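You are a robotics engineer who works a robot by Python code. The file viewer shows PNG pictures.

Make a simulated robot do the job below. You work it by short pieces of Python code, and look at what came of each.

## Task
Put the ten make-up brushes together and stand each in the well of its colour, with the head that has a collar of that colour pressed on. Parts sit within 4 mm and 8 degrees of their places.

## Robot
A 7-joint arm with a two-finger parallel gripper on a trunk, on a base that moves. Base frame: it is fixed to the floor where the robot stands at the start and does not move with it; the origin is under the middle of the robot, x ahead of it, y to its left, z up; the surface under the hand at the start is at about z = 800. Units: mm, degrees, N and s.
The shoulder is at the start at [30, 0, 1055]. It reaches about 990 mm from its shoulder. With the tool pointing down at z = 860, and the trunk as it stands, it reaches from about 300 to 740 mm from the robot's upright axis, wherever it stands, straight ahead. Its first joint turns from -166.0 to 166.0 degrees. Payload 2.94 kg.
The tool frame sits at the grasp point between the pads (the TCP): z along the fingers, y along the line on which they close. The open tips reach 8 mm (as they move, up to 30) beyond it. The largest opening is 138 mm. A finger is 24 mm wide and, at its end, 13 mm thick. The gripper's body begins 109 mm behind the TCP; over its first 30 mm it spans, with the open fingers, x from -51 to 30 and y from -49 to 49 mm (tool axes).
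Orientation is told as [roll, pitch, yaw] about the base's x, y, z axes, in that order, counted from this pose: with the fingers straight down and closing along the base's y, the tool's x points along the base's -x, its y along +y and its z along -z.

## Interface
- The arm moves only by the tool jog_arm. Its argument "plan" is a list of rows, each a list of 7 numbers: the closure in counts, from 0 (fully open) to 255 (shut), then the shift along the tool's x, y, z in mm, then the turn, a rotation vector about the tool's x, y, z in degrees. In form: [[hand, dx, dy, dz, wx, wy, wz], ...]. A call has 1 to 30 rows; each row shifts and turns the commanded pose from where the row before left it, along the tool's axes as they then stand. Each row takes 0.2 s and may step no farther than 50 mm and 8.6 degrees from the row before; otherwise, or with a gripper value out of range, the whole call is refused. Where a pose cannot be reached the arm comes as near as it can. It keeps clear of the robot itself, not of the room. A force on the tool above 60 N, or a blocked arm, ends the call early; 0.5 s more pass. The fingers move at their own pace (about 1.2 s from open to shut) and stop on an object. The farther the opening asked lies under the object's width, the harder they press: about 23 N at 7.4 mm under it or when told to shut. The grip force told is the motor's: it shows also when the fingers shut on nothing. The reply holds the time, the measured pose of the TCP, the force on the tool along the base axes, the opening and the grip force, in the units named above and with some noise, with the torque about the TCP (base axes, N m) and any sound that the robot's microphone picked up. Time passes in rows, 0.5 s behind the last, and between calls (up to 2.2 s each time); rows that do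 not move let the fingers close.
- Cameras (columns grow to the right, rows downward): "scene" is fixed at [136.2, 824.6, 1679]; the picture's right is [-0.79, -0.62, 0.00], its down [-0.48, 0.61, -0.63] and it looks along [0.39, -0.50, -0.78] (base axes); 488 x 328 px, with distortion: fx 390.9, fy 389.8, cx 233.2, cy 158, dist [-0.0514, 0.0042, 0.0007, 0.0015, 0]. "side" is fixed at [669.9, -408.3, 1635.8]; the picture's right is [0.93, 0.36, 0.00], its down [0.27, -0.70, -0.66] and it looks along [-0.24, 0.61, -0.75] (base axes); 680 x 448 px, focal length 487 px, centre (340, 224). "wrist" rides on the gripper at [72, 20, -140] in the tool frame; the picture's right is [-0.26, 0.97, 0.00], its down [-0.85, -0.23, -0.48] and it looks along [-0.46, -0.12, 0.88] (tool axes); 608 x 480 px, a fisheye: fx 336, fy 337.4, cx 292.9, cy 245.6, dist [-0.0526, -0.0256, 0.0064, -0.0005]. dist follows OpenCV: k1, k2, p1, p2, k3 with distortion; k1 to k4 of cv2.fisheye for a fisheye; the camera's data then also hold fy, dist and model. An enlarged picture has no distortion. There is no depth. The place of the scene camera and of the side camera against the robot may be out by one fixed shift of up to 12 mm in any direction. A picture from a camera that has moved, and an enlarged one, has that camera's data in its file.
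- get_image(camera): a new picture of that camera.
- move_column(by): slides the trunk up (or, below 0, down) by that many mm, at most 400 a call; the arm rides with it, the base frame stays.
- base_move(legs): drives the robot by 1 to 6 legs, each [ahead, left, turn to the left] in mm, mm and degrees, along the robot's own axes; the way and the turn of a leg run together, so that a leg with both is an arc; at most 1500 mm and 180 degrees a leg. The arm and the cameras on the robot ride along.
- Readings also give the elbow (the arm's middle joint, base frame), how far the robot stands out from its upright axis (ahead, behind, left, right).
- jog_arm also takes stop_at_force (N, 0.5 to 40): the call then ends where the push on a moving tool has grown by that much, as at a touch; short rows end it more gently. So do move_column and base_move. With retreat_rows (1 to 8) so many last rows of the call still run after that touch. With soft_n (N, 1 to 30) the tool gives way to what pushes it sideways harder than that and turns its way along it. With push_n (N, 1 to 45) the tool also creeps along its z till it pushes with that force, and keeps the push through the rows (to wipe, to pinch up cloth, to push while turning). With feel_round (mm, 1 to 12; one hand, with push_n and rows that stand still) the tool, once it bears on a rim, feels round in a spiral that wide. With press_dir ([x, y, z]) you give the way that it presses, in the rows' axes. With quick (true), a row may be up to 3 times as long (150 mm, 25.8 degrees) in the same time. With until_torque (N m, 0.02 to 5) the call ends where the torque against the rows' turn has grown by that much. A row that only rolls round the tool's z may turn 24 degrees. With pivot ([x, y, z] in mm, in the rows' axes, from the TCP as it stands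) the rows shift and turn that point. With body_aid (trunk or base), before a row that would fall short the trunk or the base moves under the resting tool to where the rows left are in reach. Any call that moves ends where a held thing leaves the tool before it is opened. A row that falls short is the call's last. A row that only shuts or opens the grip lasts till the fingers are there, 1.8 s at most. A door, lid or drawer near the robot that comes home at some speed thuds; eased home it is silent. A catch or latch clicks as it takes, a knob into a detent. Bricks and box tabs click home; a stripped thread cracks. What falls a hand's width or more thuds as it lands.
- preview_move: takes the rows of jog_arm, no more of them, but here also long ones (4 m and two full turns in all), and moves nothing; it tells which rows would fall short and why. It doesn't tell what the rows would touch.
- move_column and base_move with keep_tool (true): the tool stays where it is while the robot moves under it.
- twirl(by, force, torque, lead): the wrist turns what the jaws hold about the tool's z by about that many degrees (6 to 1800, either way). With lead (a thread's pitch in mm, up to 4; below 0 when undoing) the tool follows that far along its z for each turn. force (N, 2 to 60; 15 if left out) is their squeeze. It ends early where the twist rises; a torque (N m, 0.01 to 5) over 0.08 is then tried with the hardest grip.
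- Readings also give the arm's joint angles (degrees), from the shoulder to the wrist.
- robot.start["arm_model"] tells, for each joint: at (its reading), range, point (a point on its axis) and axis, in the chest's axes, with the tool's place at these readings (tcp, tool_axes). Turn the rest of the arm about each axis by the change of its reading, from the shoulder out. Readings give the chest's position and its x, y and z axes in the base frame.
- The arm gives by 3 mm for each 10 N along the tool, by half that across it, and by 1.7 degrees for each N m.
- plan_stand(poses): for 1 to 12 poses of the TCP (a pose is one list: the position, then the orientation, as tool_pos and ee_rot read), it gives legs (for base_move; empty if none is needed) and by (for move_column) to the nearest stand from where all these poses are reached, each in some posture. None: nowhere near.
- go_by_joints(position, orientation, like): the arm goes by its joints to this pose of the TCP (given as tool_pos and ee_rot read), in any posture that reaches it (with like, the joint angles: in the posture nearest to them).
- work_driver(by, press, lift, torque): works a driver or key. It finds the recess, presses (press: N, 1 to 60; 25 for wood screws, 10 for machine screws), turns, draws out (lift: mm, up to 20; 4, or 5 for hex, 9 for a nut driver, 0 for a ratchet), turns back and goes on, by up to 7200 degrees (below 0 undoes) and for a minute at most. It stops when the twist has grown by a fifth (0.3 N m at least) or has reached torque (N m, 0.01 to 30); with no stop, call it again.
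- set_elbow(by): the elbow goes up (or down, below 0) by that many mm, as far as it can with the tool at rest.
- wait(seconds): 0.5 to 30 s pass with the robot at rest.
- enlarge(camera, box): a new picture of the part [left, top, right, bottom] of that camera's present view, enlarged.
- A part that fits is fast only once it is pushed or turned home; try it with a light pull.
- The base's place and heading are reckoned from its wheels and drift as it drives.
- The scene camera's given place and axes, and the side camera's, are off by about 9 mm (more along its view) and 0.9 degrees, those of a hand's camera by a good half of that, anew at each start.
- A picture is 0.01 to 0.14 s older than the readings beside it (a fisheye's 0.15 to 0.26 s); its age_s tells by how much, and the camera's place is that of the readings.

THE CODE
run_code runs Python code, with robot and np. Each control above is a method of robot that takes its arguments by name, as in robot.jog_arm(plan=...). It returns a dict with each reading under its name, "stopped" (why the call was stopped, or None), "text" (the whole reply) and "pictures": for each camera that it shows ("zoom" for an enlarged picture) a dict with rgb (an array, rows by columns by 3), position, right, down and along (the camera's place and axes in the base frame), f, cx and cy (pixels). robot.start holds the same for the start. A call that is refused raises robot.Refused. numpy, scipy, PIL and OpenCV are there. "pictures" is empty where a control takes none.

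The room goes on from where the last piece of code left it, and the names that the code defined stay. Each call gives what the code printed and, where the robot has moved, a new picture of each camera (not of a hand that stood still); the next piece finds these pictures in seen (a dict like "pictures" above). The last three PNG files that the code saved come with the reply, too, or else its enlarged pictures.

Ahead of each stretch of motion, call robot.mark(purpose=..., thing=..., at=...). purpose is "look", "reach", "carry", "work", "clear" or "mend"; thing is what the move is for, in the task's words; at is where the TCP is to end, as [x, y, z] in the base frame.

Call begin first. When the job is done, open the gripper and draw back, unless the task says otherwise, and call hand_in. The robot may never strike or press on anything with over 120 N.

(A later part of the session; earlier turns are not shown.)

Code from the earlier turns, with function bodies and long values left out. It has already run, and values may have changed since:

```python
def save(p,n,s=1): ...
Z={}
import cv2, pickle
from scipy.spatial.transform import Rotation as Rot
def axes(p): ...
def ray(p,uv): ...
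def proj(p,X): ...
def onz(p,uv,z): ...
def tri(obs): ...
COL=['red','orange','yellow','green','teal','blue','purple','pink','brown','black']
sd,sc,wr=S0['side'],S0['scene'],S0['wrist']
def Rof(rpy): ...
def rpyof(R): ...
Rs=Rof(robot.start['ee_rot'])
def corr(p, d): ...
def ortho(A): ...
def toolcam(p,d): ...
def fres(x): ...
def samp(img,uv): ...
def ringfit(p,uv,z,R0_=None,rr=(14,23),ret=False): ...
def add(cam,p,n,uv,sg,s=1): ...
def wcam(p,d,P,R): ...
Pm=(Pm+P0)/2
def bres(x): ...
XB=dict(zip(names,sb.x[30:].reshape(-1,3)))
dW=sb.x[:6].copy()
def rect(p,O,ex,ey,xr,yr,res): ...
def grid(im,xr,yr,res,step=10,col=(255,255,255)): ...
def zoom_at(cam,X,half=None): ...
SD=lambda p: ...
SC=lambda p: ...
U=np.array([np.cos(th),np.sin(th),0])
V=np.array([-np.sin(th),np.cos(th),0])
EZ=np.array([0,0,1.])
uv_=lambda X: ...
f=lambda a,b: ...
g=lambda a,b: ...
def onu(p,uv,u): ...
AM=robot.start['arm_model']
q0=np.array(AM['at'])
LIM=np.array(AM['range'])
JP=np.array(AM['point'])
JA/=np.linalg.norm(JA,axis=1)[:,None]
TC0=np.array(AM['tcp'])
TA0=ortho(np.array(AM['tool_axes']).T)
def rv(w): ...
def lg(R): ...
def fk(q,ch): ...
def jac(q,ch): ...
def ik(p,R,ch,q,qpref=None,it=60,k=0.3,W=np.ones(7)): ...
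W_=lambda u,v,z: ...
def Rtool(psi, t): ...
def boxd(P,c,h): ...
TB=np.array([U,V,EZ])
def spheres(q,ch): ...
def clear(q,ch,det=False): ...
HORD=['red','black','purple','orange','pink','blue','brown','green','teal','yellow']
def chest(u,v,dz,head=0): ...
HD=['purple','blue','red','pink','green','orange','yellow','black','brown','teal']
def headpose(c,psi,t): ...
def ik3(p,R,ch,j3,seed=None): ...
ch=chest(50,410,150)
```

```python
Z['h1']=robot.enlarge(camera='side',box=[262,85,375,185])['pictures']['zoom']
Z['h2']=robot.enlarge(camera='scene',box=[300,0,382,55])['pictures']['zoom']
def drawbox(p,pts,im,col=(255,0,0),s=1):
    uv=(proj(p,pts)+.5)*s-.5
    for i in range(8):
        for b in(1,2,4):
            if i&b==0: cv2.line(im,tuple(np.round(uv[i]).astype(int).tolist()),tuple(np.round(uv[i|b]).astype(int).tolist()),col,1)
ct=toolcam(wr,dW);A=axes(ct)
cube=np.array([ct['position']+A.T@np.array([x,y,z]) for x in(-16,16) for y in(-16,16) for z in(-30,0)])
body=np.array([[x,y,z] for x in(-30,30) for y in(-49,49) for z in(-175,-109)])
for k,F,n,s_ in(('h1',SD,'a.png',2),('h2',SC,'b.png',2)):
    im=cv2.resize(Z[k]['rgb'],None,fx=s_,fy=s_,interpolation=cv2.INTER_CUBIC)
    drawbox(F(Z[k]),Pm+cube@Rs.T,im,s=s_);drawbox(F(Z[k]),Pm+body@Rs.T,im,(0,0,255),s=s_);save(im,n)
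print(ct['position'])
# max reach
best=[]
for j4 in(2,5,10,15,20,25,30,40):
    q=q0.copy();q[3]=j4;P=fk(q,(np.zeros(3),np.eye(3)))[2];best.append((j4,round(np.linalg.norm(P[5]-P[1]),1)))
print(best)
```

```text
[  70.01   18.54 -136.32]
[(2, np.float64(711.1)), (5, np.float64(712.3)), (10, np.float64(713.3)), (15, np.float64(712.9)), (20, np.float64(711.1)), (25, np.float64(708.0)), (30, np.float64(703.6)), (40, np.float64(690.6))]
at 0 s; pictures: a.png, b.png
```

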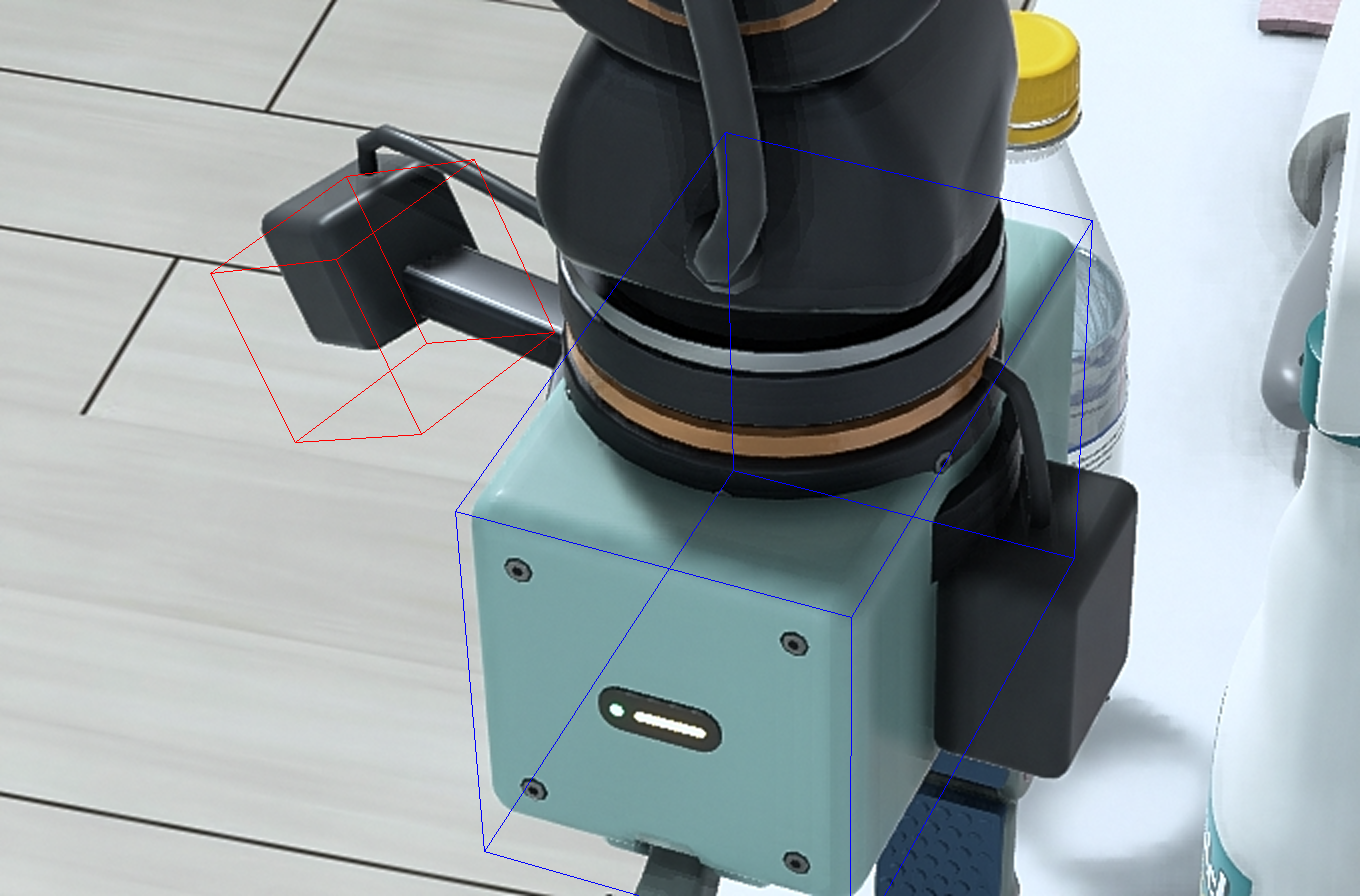

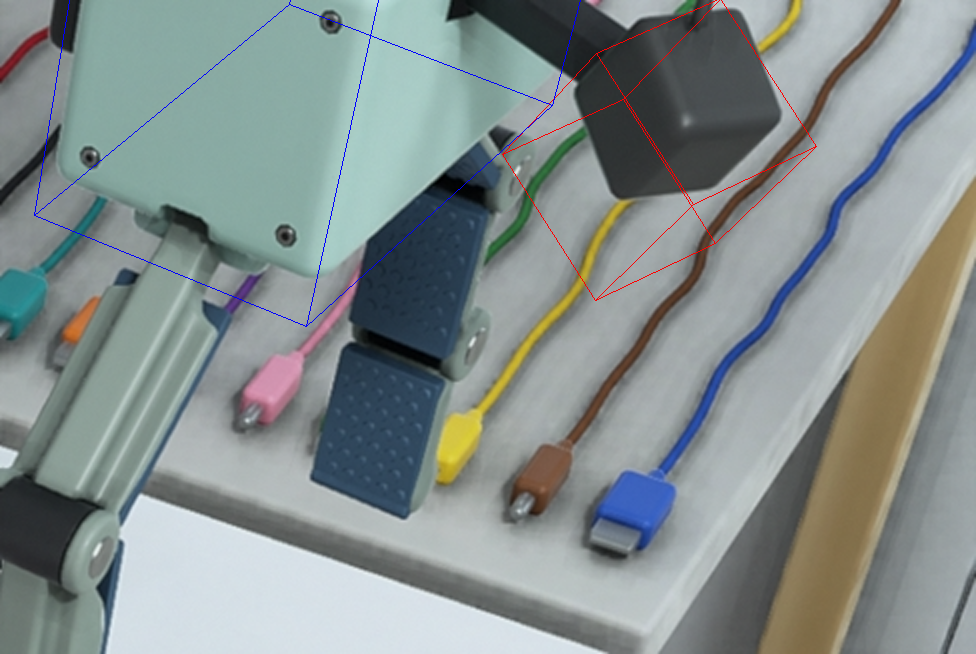

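```python
def Rtool(psi,t):
    # table azimuth psi, tool pointing t below horizontal, camera underneath / on the robot side
    h=np.cos(np.radians(psi))*U+np.sin(np.radians(psi))*V;t=np.radians(t)
    z=h*np.cos(t)-EZ*np.sin(t);x=-(h*np.sin(t)+EZ*np.cos(t));return np.c_[x,np.cross(z,x),z]
def ik3(p,R,ch,j3,seed=None):
    best=None
    for s in([seed] if seed is not None else [[0,60,j3,80,0,10,0],[0,60,j3,80,50,-40,-50],[0,60,j3,80,-50,-40,50]]):
        s=np.array(s,float);q,e=ik(p,R,ch,s,s,it=45,k=0.7,W=np.array([0,0,1,0,0,0,0]))
        cost=e*50+abs(q[4])+abs(q[2]-j3)*3
        if best is None or cost<best[0]:best=(cost,q,e)
    return best[1],best[2]
ch=chest(45,425,130)
def show(tag,p,R,j3s=(-20,0,20)):
    o=[]
    for j3 in j3s:
        q,e=ik3(p,R,ch,j3);d=clear(q,ch,True);o.append((q.round().astype(int).tolist(),round(e),round(d['spray']),round(d['water'])))
    print(tag,*o)
for c,a in zip(HORD,[7,9,11,12,12,12,12,11,9,7]):
    R=Rtool(0,90+a);show(c,W_(697,192.7+52.4*HORD.index(c),810)-22*R[:,2],R)
for c in['black','blue','teal','red']:
  for psi in(-15,10):
    Wp=XB['well_'+c].copy();Wp[2]=888;R2=Rtool(psi,10);show(('well',c,psi),Wp-22*R2[:,2],R2)
for c,opts in dict(purple=[(15,35),(25,35)],blue=[(25,38),(35,38)],red=[(0,75),(35,55)],pink=[(50,32),(-35,32),(-45,32)],green=[(0,70),(-20,55)],orange=[(0,65),(-15,50)],yellow=[(0,50),(-10,45)],black=[(0,30),(-10,30)],brown=[(0,30),(10,30)],teal=[(0,40),(15,40)]).items():
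    for psi,t in opts: show((c,psi,t),*headpose(c,psi,t))
```

```text
red ([7, 82, -20, 32, 18, 74, -24], 0, 35, 147) ([12, 81, 0, 32, -2, 74, -18], 0, 40, 159) ([17, 82, 20, 32, -23, 75, -13], 0, 42, 167)
black ([2, 80, -20, 36, 18, 74, -20], 0, 41, 143) ([8, 79, 0, 36, -2, 73, -14], 0, 42, 154) ([14, 80, 20, 36, -23, 75, -8], 0, 39, 160)
purple ([-3, 80, -20, 37, 18, 76, -16], 0, 43, 135) ([3, 79, 0, 37, -2, 75, -10], 0, 45, 144) ([9, 80, 20, 37, -22, 76, -3], 0, 41, 148)
orange ([-8, 79, -20, 39, 19, 76, -12], 0, 46, 134) ([-1, 78, 0, 39, -1, 75, -6], 0, 48, 140) ([5, 79, 20, 39, -22, 76, 1], 0, 45, 141)
pink ([-12, 78, -20, 41, 20, 75, -9], 0, 59, 138) ([-5, 77, 0, 41, 0, 74, -1], 0, 56, 142) ([1, 78, 20, 41, -21, 75, 6], 0, 49, 140)
blue ([-17, 78, -20, 41, 21, 75, -4], 0, 78, 138) ([-10, 77, 0, 41, 1, 74, 3], 0, 71, 141) ([-3, 78, 20, 41, -20, 75, 10], 0, 61, 138)
brown ([-21, 80, -20, 38, 22, 77, 0], 0, 101, 136) ([-14, 79, 0, 38, 2, 76, 7], 0, 91, 136) ([-8, 80, 20, 38, -19, 77, 13], 0, 78, 131)
green ([-24, 81, -20, 35, 23, 77, 5], 0, 127, 139) ([-19, 80, 0, 35, 2, 76, 11], 0, 116, 137) ([-13, 81, 20, 35, -18, 77, 17], 0, 102, 129)
teal ([-29, 82, -20, 33, 23, 76, 9], 0, 155, 148) ([-23, 81, 0, 33, 3, 75, 15], 0, 143, 143) ([-17, 82, 20, 33, -18, 76, 21], 0, 126, 133)
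yellow ([-32, 84, -20, 27, 23, 77, 15], 0, 173, 148) ([-27, 83, 0, 27, 2, 76, 20], 0, 162, 142) ([-23, 84, 20, 27, -18, 77, 24], 0, 149, 133)
('well', 'black', -15) ([46, 81, -20, 70, -45, -72, 35], 0, 250, 308) ([59, 79, 0, 70, -60, -62, 27], 0, 304, 357) ([71, 81, 20, 70, -74, -50, 21], 0, 333, 384)
('well', 'black', 10) ([54, 100, -37, 27, -54, -85, 60], 24, 275, 296) ([63, 101, 1, 18, -96, -77, 62], 18, 304, 314) ([97, 116, 94, 65, -25, 47, -97], 115, 330, 404)
('well', 'blue', -15) ([32, 71, -20, 122, -33, -100, 10], 0, 150, 218) ([54, 68, 0, 122, -45, -87, -7], 0, 150, 231) ([75, 71, 20, 122, -54, -70, -21], 0, 150, 231)
('well', 'blue', 10) ([45, 72, -20, 102, -68, -95, 13], 0, 167, 299) ([62, 69, 0, 102, -81, -79, 8], 0, 167, 299) ([80, 72, 20, 102, -95, -61, 8], 0, 167, 299)
('well', 'teal', -15) ([53, 81, -20, 71, -51, -76, 35], 0, 288, 338) ([65, 78, 0, 71, -66, -65, 28], 0, 347, 387) ([78, 81, 20, 71, -81, -53, 24], 0, 380, 415)
('well', 'teal', 10) ([62, 94, -21, 34, -72, -87, 54], 39, 317, 337) ([69, 115, -1, 2, -98, -84, 76], 126, 316, 303) ([76, 77, 12, 67, -108, -72, 39], 123, 322, 429)
('well', 'red', -15) ([44, 71, -20, 123, -44, -102, 5], 0, 191, 267) ([66, 68, 0, 123, -57, -86, -9], 0, 191, 267) ([88, 71, 20, 123, -65, -67, -19], 0, 191, 267)
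('well', 'red', 10) ([54, 72, -20, 102, -76, -97, 11], 0, 194, 314) ([71, 69, 0, 102, -90, -80, 9], 0, 194, 314) ([89, 72, 20, 102, -104, -63, 11], 0, 194, 314)
('purple', 15, 35) ([11, 73, -20, 80, -61, -51, 43], 0, 34, 170) ([25, 70, 0, 80, -71, -39, 35], 0, 63, 199) ([38, 73, 20, 80, -82, -26, 29], 0, 78, 213)
('purple', 25, 35) ([15, 76, -20, 70, -74, -56, 48], 0, 56, 186) ([27, 74, 0, 70, -90, -45, 46], 0, 86, 218) ([40, 76, 22, 70, 69, 32, -131], 0, 112, 240)
('blue', 25, 38) ([9, 72, -20, 78, -71, -52, 46], 0, 24, 165) ([22, 70, 0, 78, -84, -40, 42], 0, 48, 191) ([35, 72, 20, 78, -101, -27, 43], 0, 64, 205)
('blue', 35, 38) ([13, 76, -20, 67, -83, -58, 51], 0, 41, 177) ([24, 74, 0, 67, 80, 47, -129], 0, 67, 206) ([35, 76, 20, 67, 57, 36, -122], 0, 89, 226)
('red', 0, 75) ([-6, 69, -20, 61, 32, 40, -29], 0, 59, 169) ([4, 67, 0, 61, 5, 37, -15], 0, 59, 179) ([14, 69, 20, 61, -24, 38, 1], 0, 55, 183)
('red', 35, 55) ([3, 69, -20, 70, 77, 45, -108], 0, 21, 169) ([14, 67, 0, 70, 56, 35, -101], 0, 30, 188) ([26, 69, 21, 70, 26, 28, -85], 0, 37, 199)
('pink', 50, 32) ([8, 80, -20, 63, -83, -68, 46], 0, -3, 139) ([19, 78, 0, 63, 79, 57, -134], 0, 23, 167) ([29, 80, 20, 63, 58, 47, -129], 0, 45, 188)
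('pink', -35, 32) ([-30, 71, -20, 91, 61, -31, -8], 0, 59, 60) ([-15, 68, 0, 91, 56, -44, -21], 0, 51, 60) ([0, 71, 20, 91, 50, -56, -32], 0, 21, 54)
('pink', -45, 32) ([-32, 73, -20, 83, 88, -33, -28], 0, 93, 88) ([-18, 71, 0, 83, 75, -47, -31], 0, 78, 83) ([-4, 73, 20, 83, 64, -60, -37], 0, 46, 73)
('green', 0, 70) ([-17, 64, -20, 73, 37, 28, -26], 0, 58, 159) ([-5, 63, 0, 73, 1, 24, -3], 0, 54, 162) ([6, 64, 20, 73, -34, 27, 21], 0, 49, 160)
('green', -20, 55) ([-26, 63, -22, 87, 14, 2, 20], 0, 51, 116) ([-26, 63, -21, 87, 1, 2, 33], 0, 50, 117) ([3, 62, 20, 87, 80, -26, -74], 0, 31, 117)
('orange', 0, 65) ([-22, 62, -18, 79, 41, 18, -27], 0, 67, 146) ([-11, 61, 0, 79, -4, 15, 7], 0, 61, 148) ([2, 63, 20, 79, -52, 21, 42], 0, 51, 146)
('orange', -15, 50) ([-34, 64, -25, 91, 5, -6, 32], 0, 78, 105) ([-16, 60, 0, 91, 61, -17, -41], 0, 68, 103) ([-2, 63, 20, 91, 63, -29, -57], 0, 52, 99)
('yellow', 0, 50) ([-31, 62, -20, 92, -22, -12, 43], 0, 78, 102) ([-18, 60, -2, 92, 24, -12, -14], 0, 72, 101) ([-2, 62, 20, 92, 49, -22, -55], 0, 55, 96)
('yellow', -10, 45) ([-36, 64, -20, 93, 25, -15, 9], 0, 108, 98) ([-21, 61, 0, 93, 46, -23, -26], 0, 101, 98) ([-6, 64, 20, 93, 50, -34, -45], 0, 80, 90)
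('black', 0, 30) ([-40, 70, -20, 97, 18, -40, 16], 0, 121, 63) ([-24, 67, 0, 97, 21, -45, -6], 0, 113, 59) ([-8, 70, 20, 97, 21, -51, -26], 0, 77, 49)
('black', -10, 30) ([-45, 71, -20, 93, 40, -35, 5], 0, 165, 101) ([-29, 68, 0, 93, 40, -45, -14], 0, 151, 94) ([-13, 71, 20, 93, 36, -55, -29], 0, 111, 80)
('brown', 0, 30) ([-46, 71, -20, 94, 27, -36, 11], 0, 173, 107) ([-30, 68, 0, 94, 29, -44, -10], 0, 158, 99) ([-14, 71, 20, 94, 28, -51, -28], 0, 119, 85)
('brown', 10, 30) ([-41, 70, -20, 96, 7, -42, 20], 0, 129, 72) ([-25, 67, 0, 96, 10, -44, -3], 0, 120, 67) ([-9, 70, 20, 96, 11, -47, -25], 0, 83, 56)
('teal', 0, 40) ([-48, 68, -20, 86, 39, -17, -2], 0, 223, 167) ([-34, 66, 0, 86, 49, -27, -28], 0, 200, 160) ([-20, 68, 20, 86, 49, -38, -44], 0, 166, 139)
('teal', 15, 40) ([-42, 67, -20, 90, -7, -24, 28], 0, 168, 125) ([-28, 65, 0, 90, 11, -25, -6], 0, 153, 121) ([-13, 67, 20, 90, 24, -29, -36], 0, 123, 107)
at 0 s; pictures: none, as the robot has not moved
```

```python
for i in range(4):
    r=robot.get_image(camera='wrist');p=r['pictures']['wrist'];print(list(r.keys()) if i==0 else '',p['position'],p['along'],r.get('tool_pos'),r.get('ee_rot'))
print(r['text'])
print(W_(45,425,0))
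print(robot.preview_move(plan=[[0,-290,-200,240,0,0,0]])['text'])
```

```text
['stopped', 'text', 'taken', 'pictures'] [ 395.8   81.4 1209.1] [ 0.46 -0.12 -0.88] None None
 [ 395.8   81.4 1209.1] [ 0.46 -0.12 -0.88] None None
 [ 395.8   81.4 1209.1] [ 0.46 -0.12 -0.88] None None
 [ 395.8   81.4 1209.1] [ 0.46 -0.12 -0.88] None None
taken
[ -7.82 427.3    0.  ]
would fall short: row 1 (row 1: the arm is stretched; short by 39.0 mm and 0.0 degrees; no clear posture reaches the last pose from here; it does with the base 100.0 mm ahead and 0.0 to the left; it does with the tool turned by [0.0, -30.0, 0.0] degrees about the base axes; with body_aid the robot looks for a place from which the rows are in reach)
at 0 s; pictures: scene, wrist, side
```

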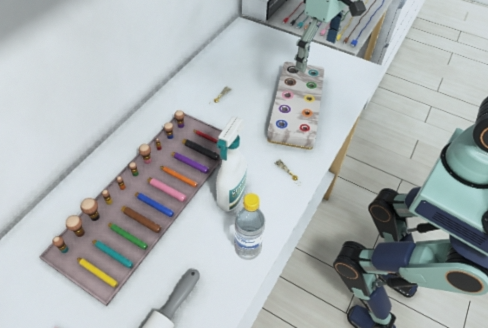

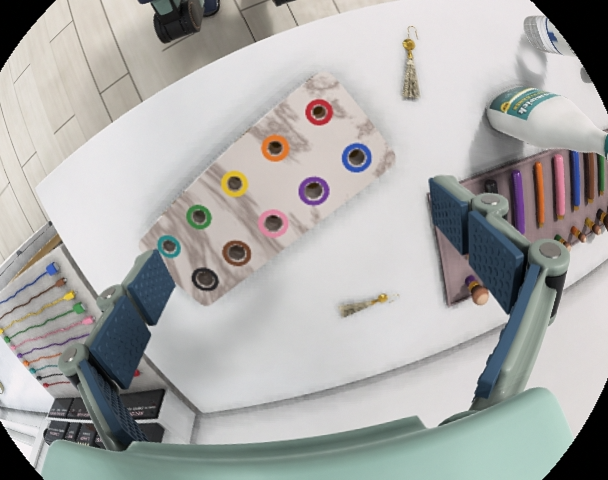

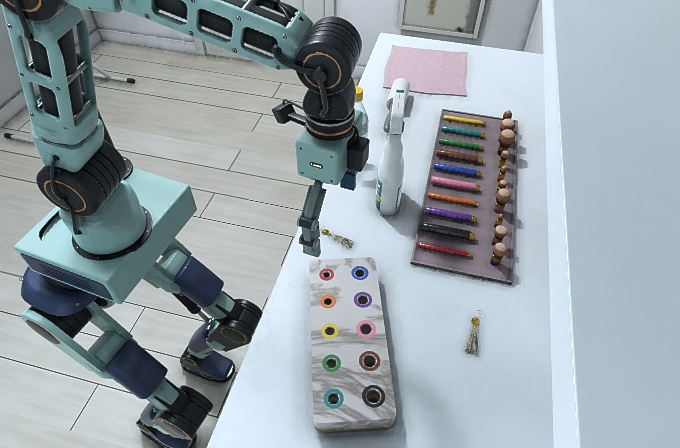

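```python
LOG=[]
def rec(r,tag=''):
    global ST
    ST=r; LOG.append((tag,{k:v for k,v in r.items() if k not in('pictures','text')}))
    print(tag,'| t',r['time_s'],'stop',r['stopped'],'uvz',uv_(np.array(r['tool_pos'])),'rot',r['ee_rot'],'F',r['wrist_force'],'gap',r['finger_gap'],'grip',r['grip_force'],'q',r['joint angles'])
    return r
Rp=Rtool(0,99);pp=W_(697,245.1,812)-22*Rp[:,2]
robot.mark(purpose='reach',thing='black handle',at=pp.round().tolist())
r=rec(robot.move_column(by=130),'col');print(r['text'])
Z['w3']=robot.enlarge(camera='wrist',box=[150,70,380,280])['pictures']['zoom'];ST3=r
print(Z['w3']['position'],Rof(r['ee_rot']).T@(Z['w3']['position']-r['tool_pos']))
```

```text
col | t 2.1 stop None uvz [ 471.13    2.65 1200.1 ] rot [0.0, 0.0, 0.1] F [-0.5, -0.5, 0.6] gap 137.8 grip 0.1 q [-6.4, 9.8, 1.7, 96.0, -0.3, 74.3, 8.2]
time_s: 2.1
tool_pos: [467.2, 60.8, 1200.1]
ee_rot: [0.0, 0.0, 0.1]
wrist_force: [-0.5, -0.5, 0.6]
moment: [0.0, 0.01, -0.01]
finger_gap: 137.8
grip_force: 0.1
joint angles: [-6.4, 9.8, 1.7, 96.0, -0.3, 74.3, 8.2]
elbow: [123.9, 11.7, 1534.9]
trunk travel left (down, up): [-405.0, 49.0]
robot x, y, heading: [-1.8, -1.1, -0.2]
stands out: [518.0, 283.0, 283.0, 283.0]
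chest position: [0.5, -0.6, 1185.0]
chest axes: [[1.0, 0.0, 0.0], [0.0, 1.0, 0.0], [0.0, 0.0, 1.0]]
[ 394.3   80.6 1338.5] [  72.87   19.93 -138.4 ]
at 2 s; pictures: scene, wrist, side, 062_zoom.png
```

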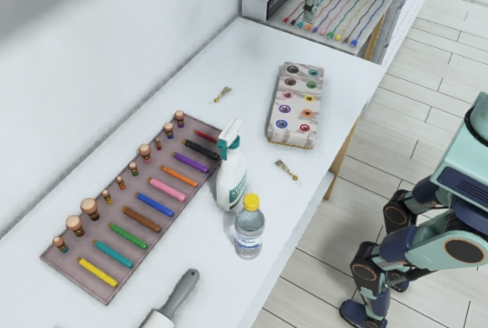

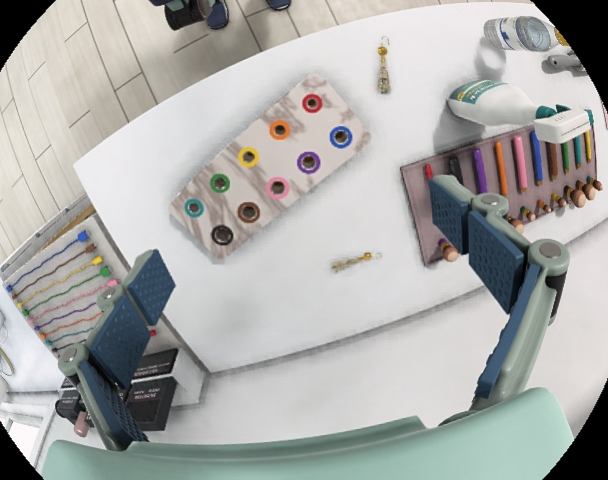

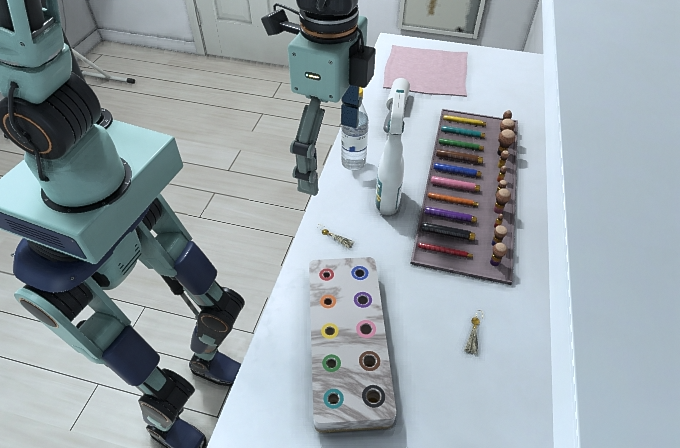

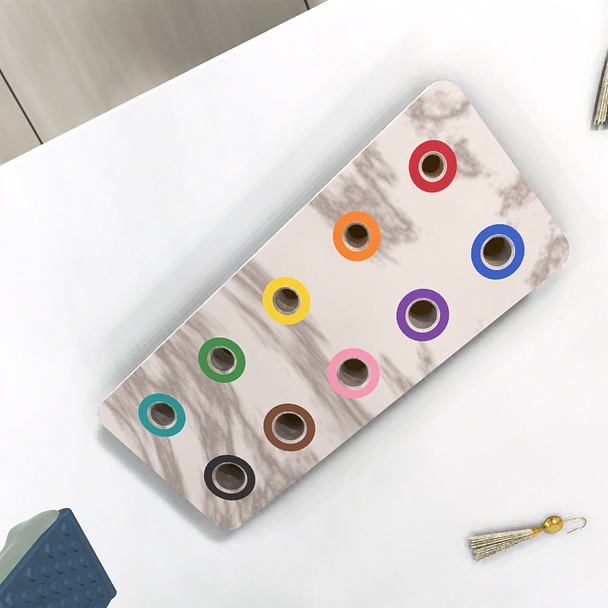

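```python
Z['w3t']=robot.enlarge(camera='wrist',box=[395,115,605,275])['pictures']['zoom']
Z['t3']=robot.enlarge(camera='side',box=[270,105,383,200])['pictures']['zoom']
r=rec(robot.base_move(legs=[[-8,427,0]]),'base');print(r['text']);ST4=r
Z['w4']=robot.enlarge(camera='wrist',box=[130,140,480,420])['pictures']['zoom']
print(Z['w4']['position'],Rof(r['ee_rot']).T@(Z['w4']['position']-r['tool_pos']))
save(Z['w4'],'a.png',1.5)
```

```text
base | t 6.2 stop None uvz [ 516.7   424.75 1199.  ] rot [0.0, 0.0, 0.1] F [0.0, 0.1, 0.4] gap 137.8 grip 0.0 q [-6.4, 9.8, 1.7, 95.9, -0.3, 74.3, 8.2]
time_s: 6.2
tool_pos: [460.3, 485.3, 1199.0]
ee_rot: [0.0, 0.0, 0.1]
wrist_force: [0.0, 0.1, 0.4]
moment: [-0.01, -0.02, 0.05]
finger_gap: 137.8
grip_force: 0.0
joint angles: [-6.4, 9.8, 1.7, 95.9, -0.3, 74.3, 8.2]
elbow: [113.8, 436.2, 1531.7]
trunk travel left (down, up): [-404.0, 49.0]
robot x, y, heading: [-8.2, 426.6, 0.0]
stands out: [518.0, 283.0, 283.0, 283.0]
chest position: [-6.7, 424.1, 1184.5]
chest axes: [[1.0, -0.0008, 0.0001], [0.0008, 1.0, -0.0002], [-0.0001, 0.0002, 1.0]]
[ 386.3  505.8 1339.5] [  73.96   20.63 -140.5 ]
at 6 s; pictures: scene, wrist, side, a.png
```

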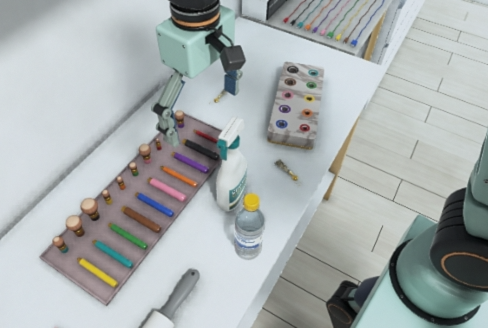

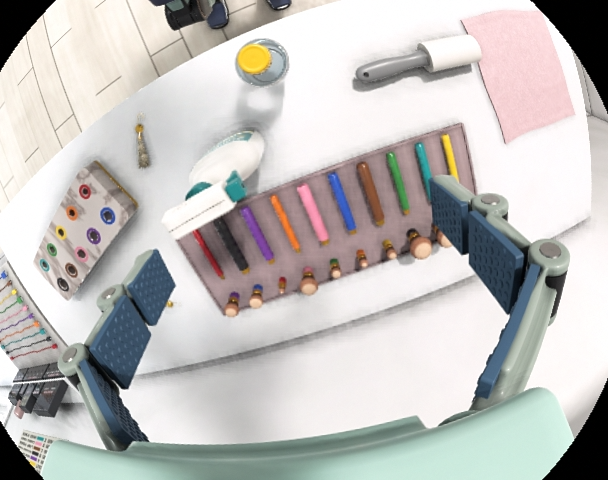

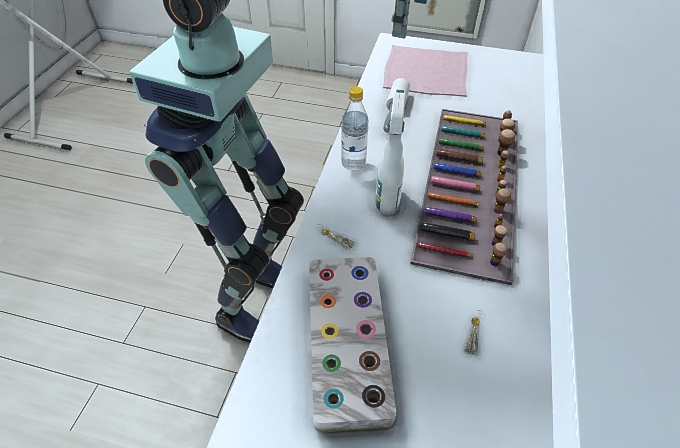

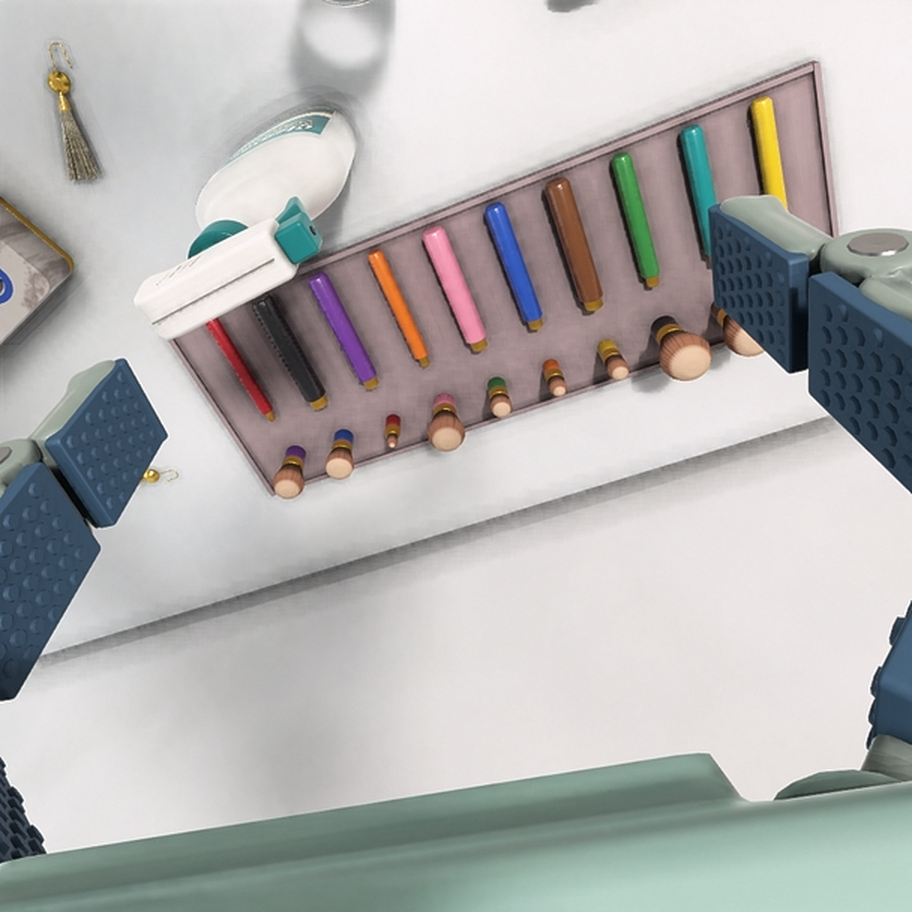

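```python
Z['w4w']=robot.enlarge(camera='wrist',box=[25,110,185,305])['pictures']['zoom']
Z['w4h']=robot.enlarge(camera='wrist',box=[205,215,445,330])['pictures']['zoom']
Z['t4']=robot.enlarge(camera='scene',box=[135,10,262,150])['pictures']['zoom']
save(Z['w4w'],'a.png',1.5);save(Z['w4h'],'b.png',2);save(Z['t4'],'c.png',2.5)
```

```text
at 6 s; pictures: a.png, b.png, c.png
```

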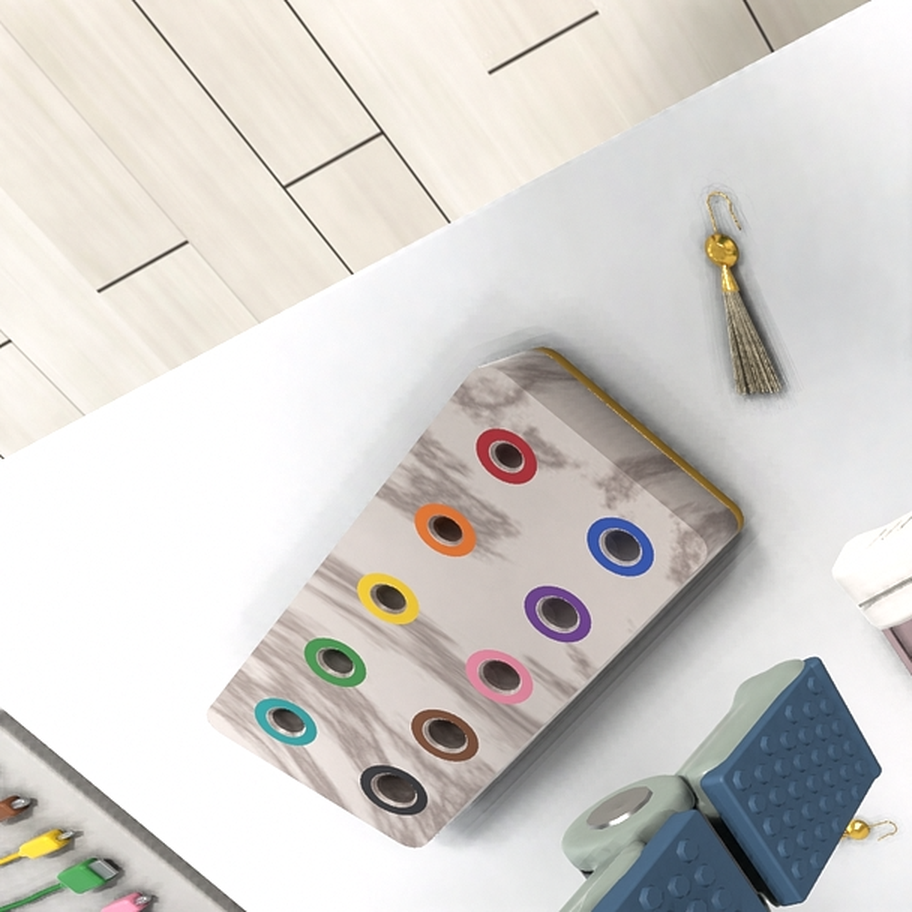

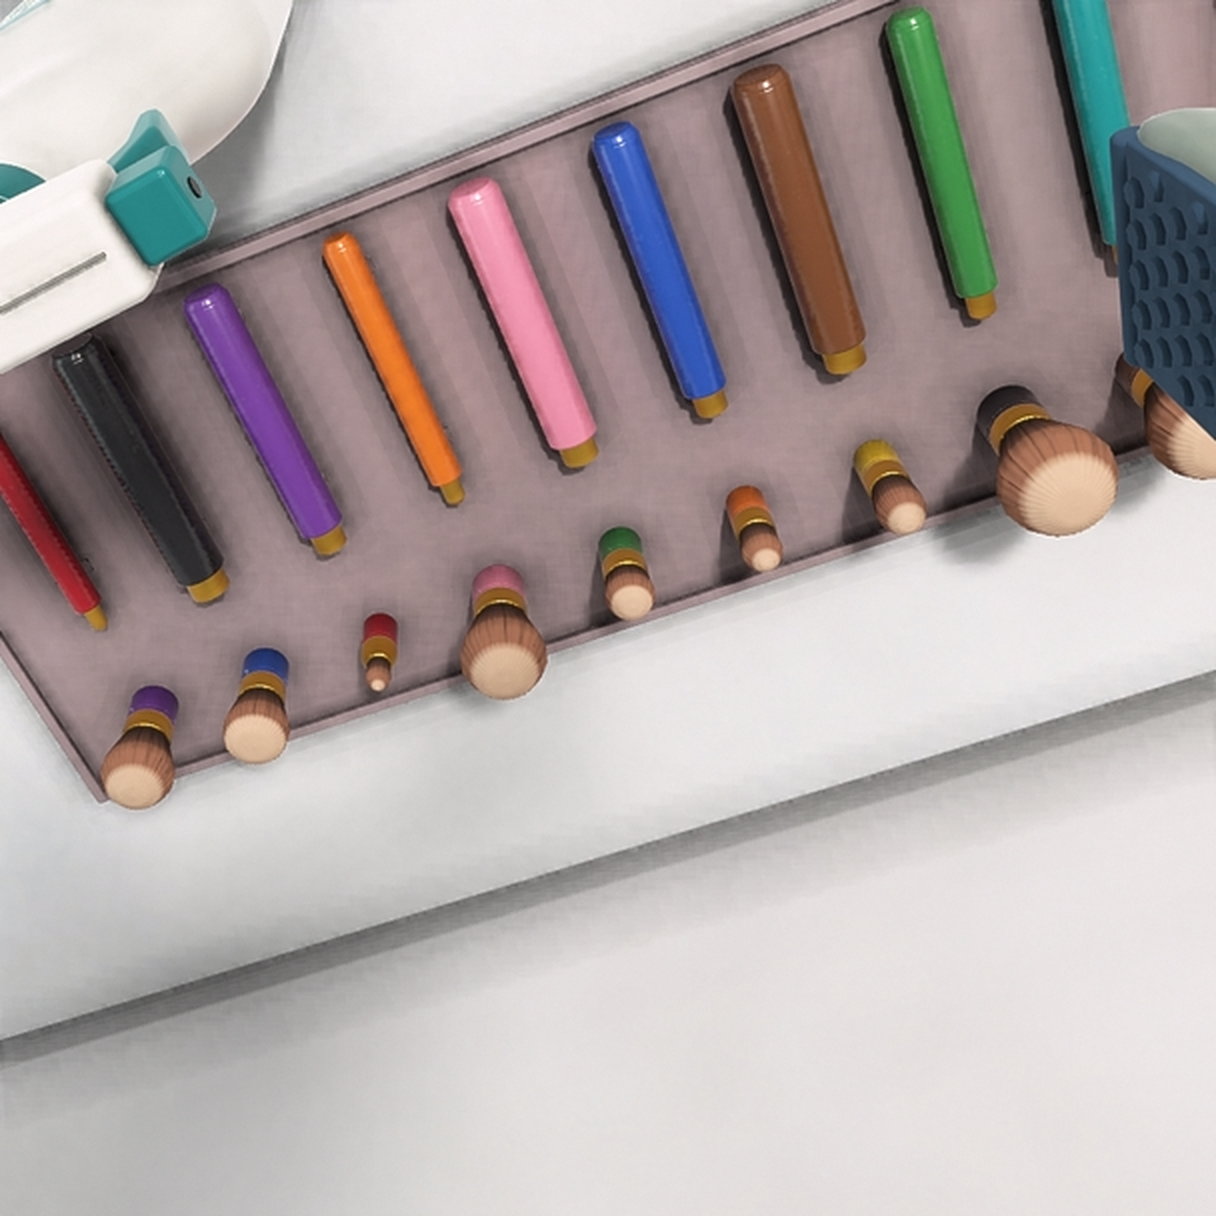

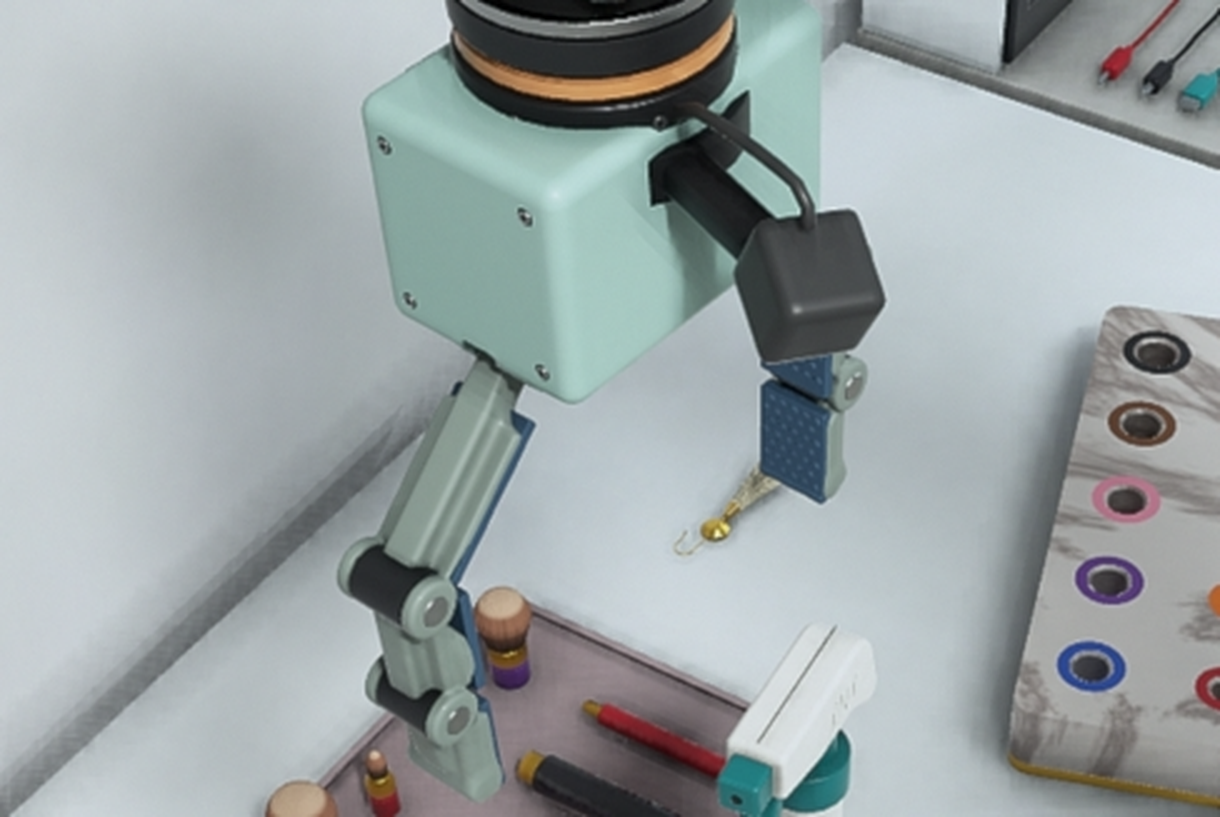

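```python
save(Z['w3t'],'a.png',1.5);save(Z['t3'],'b.png',2)
```

```text
at 6 s; pictures: a.png, b.png
```

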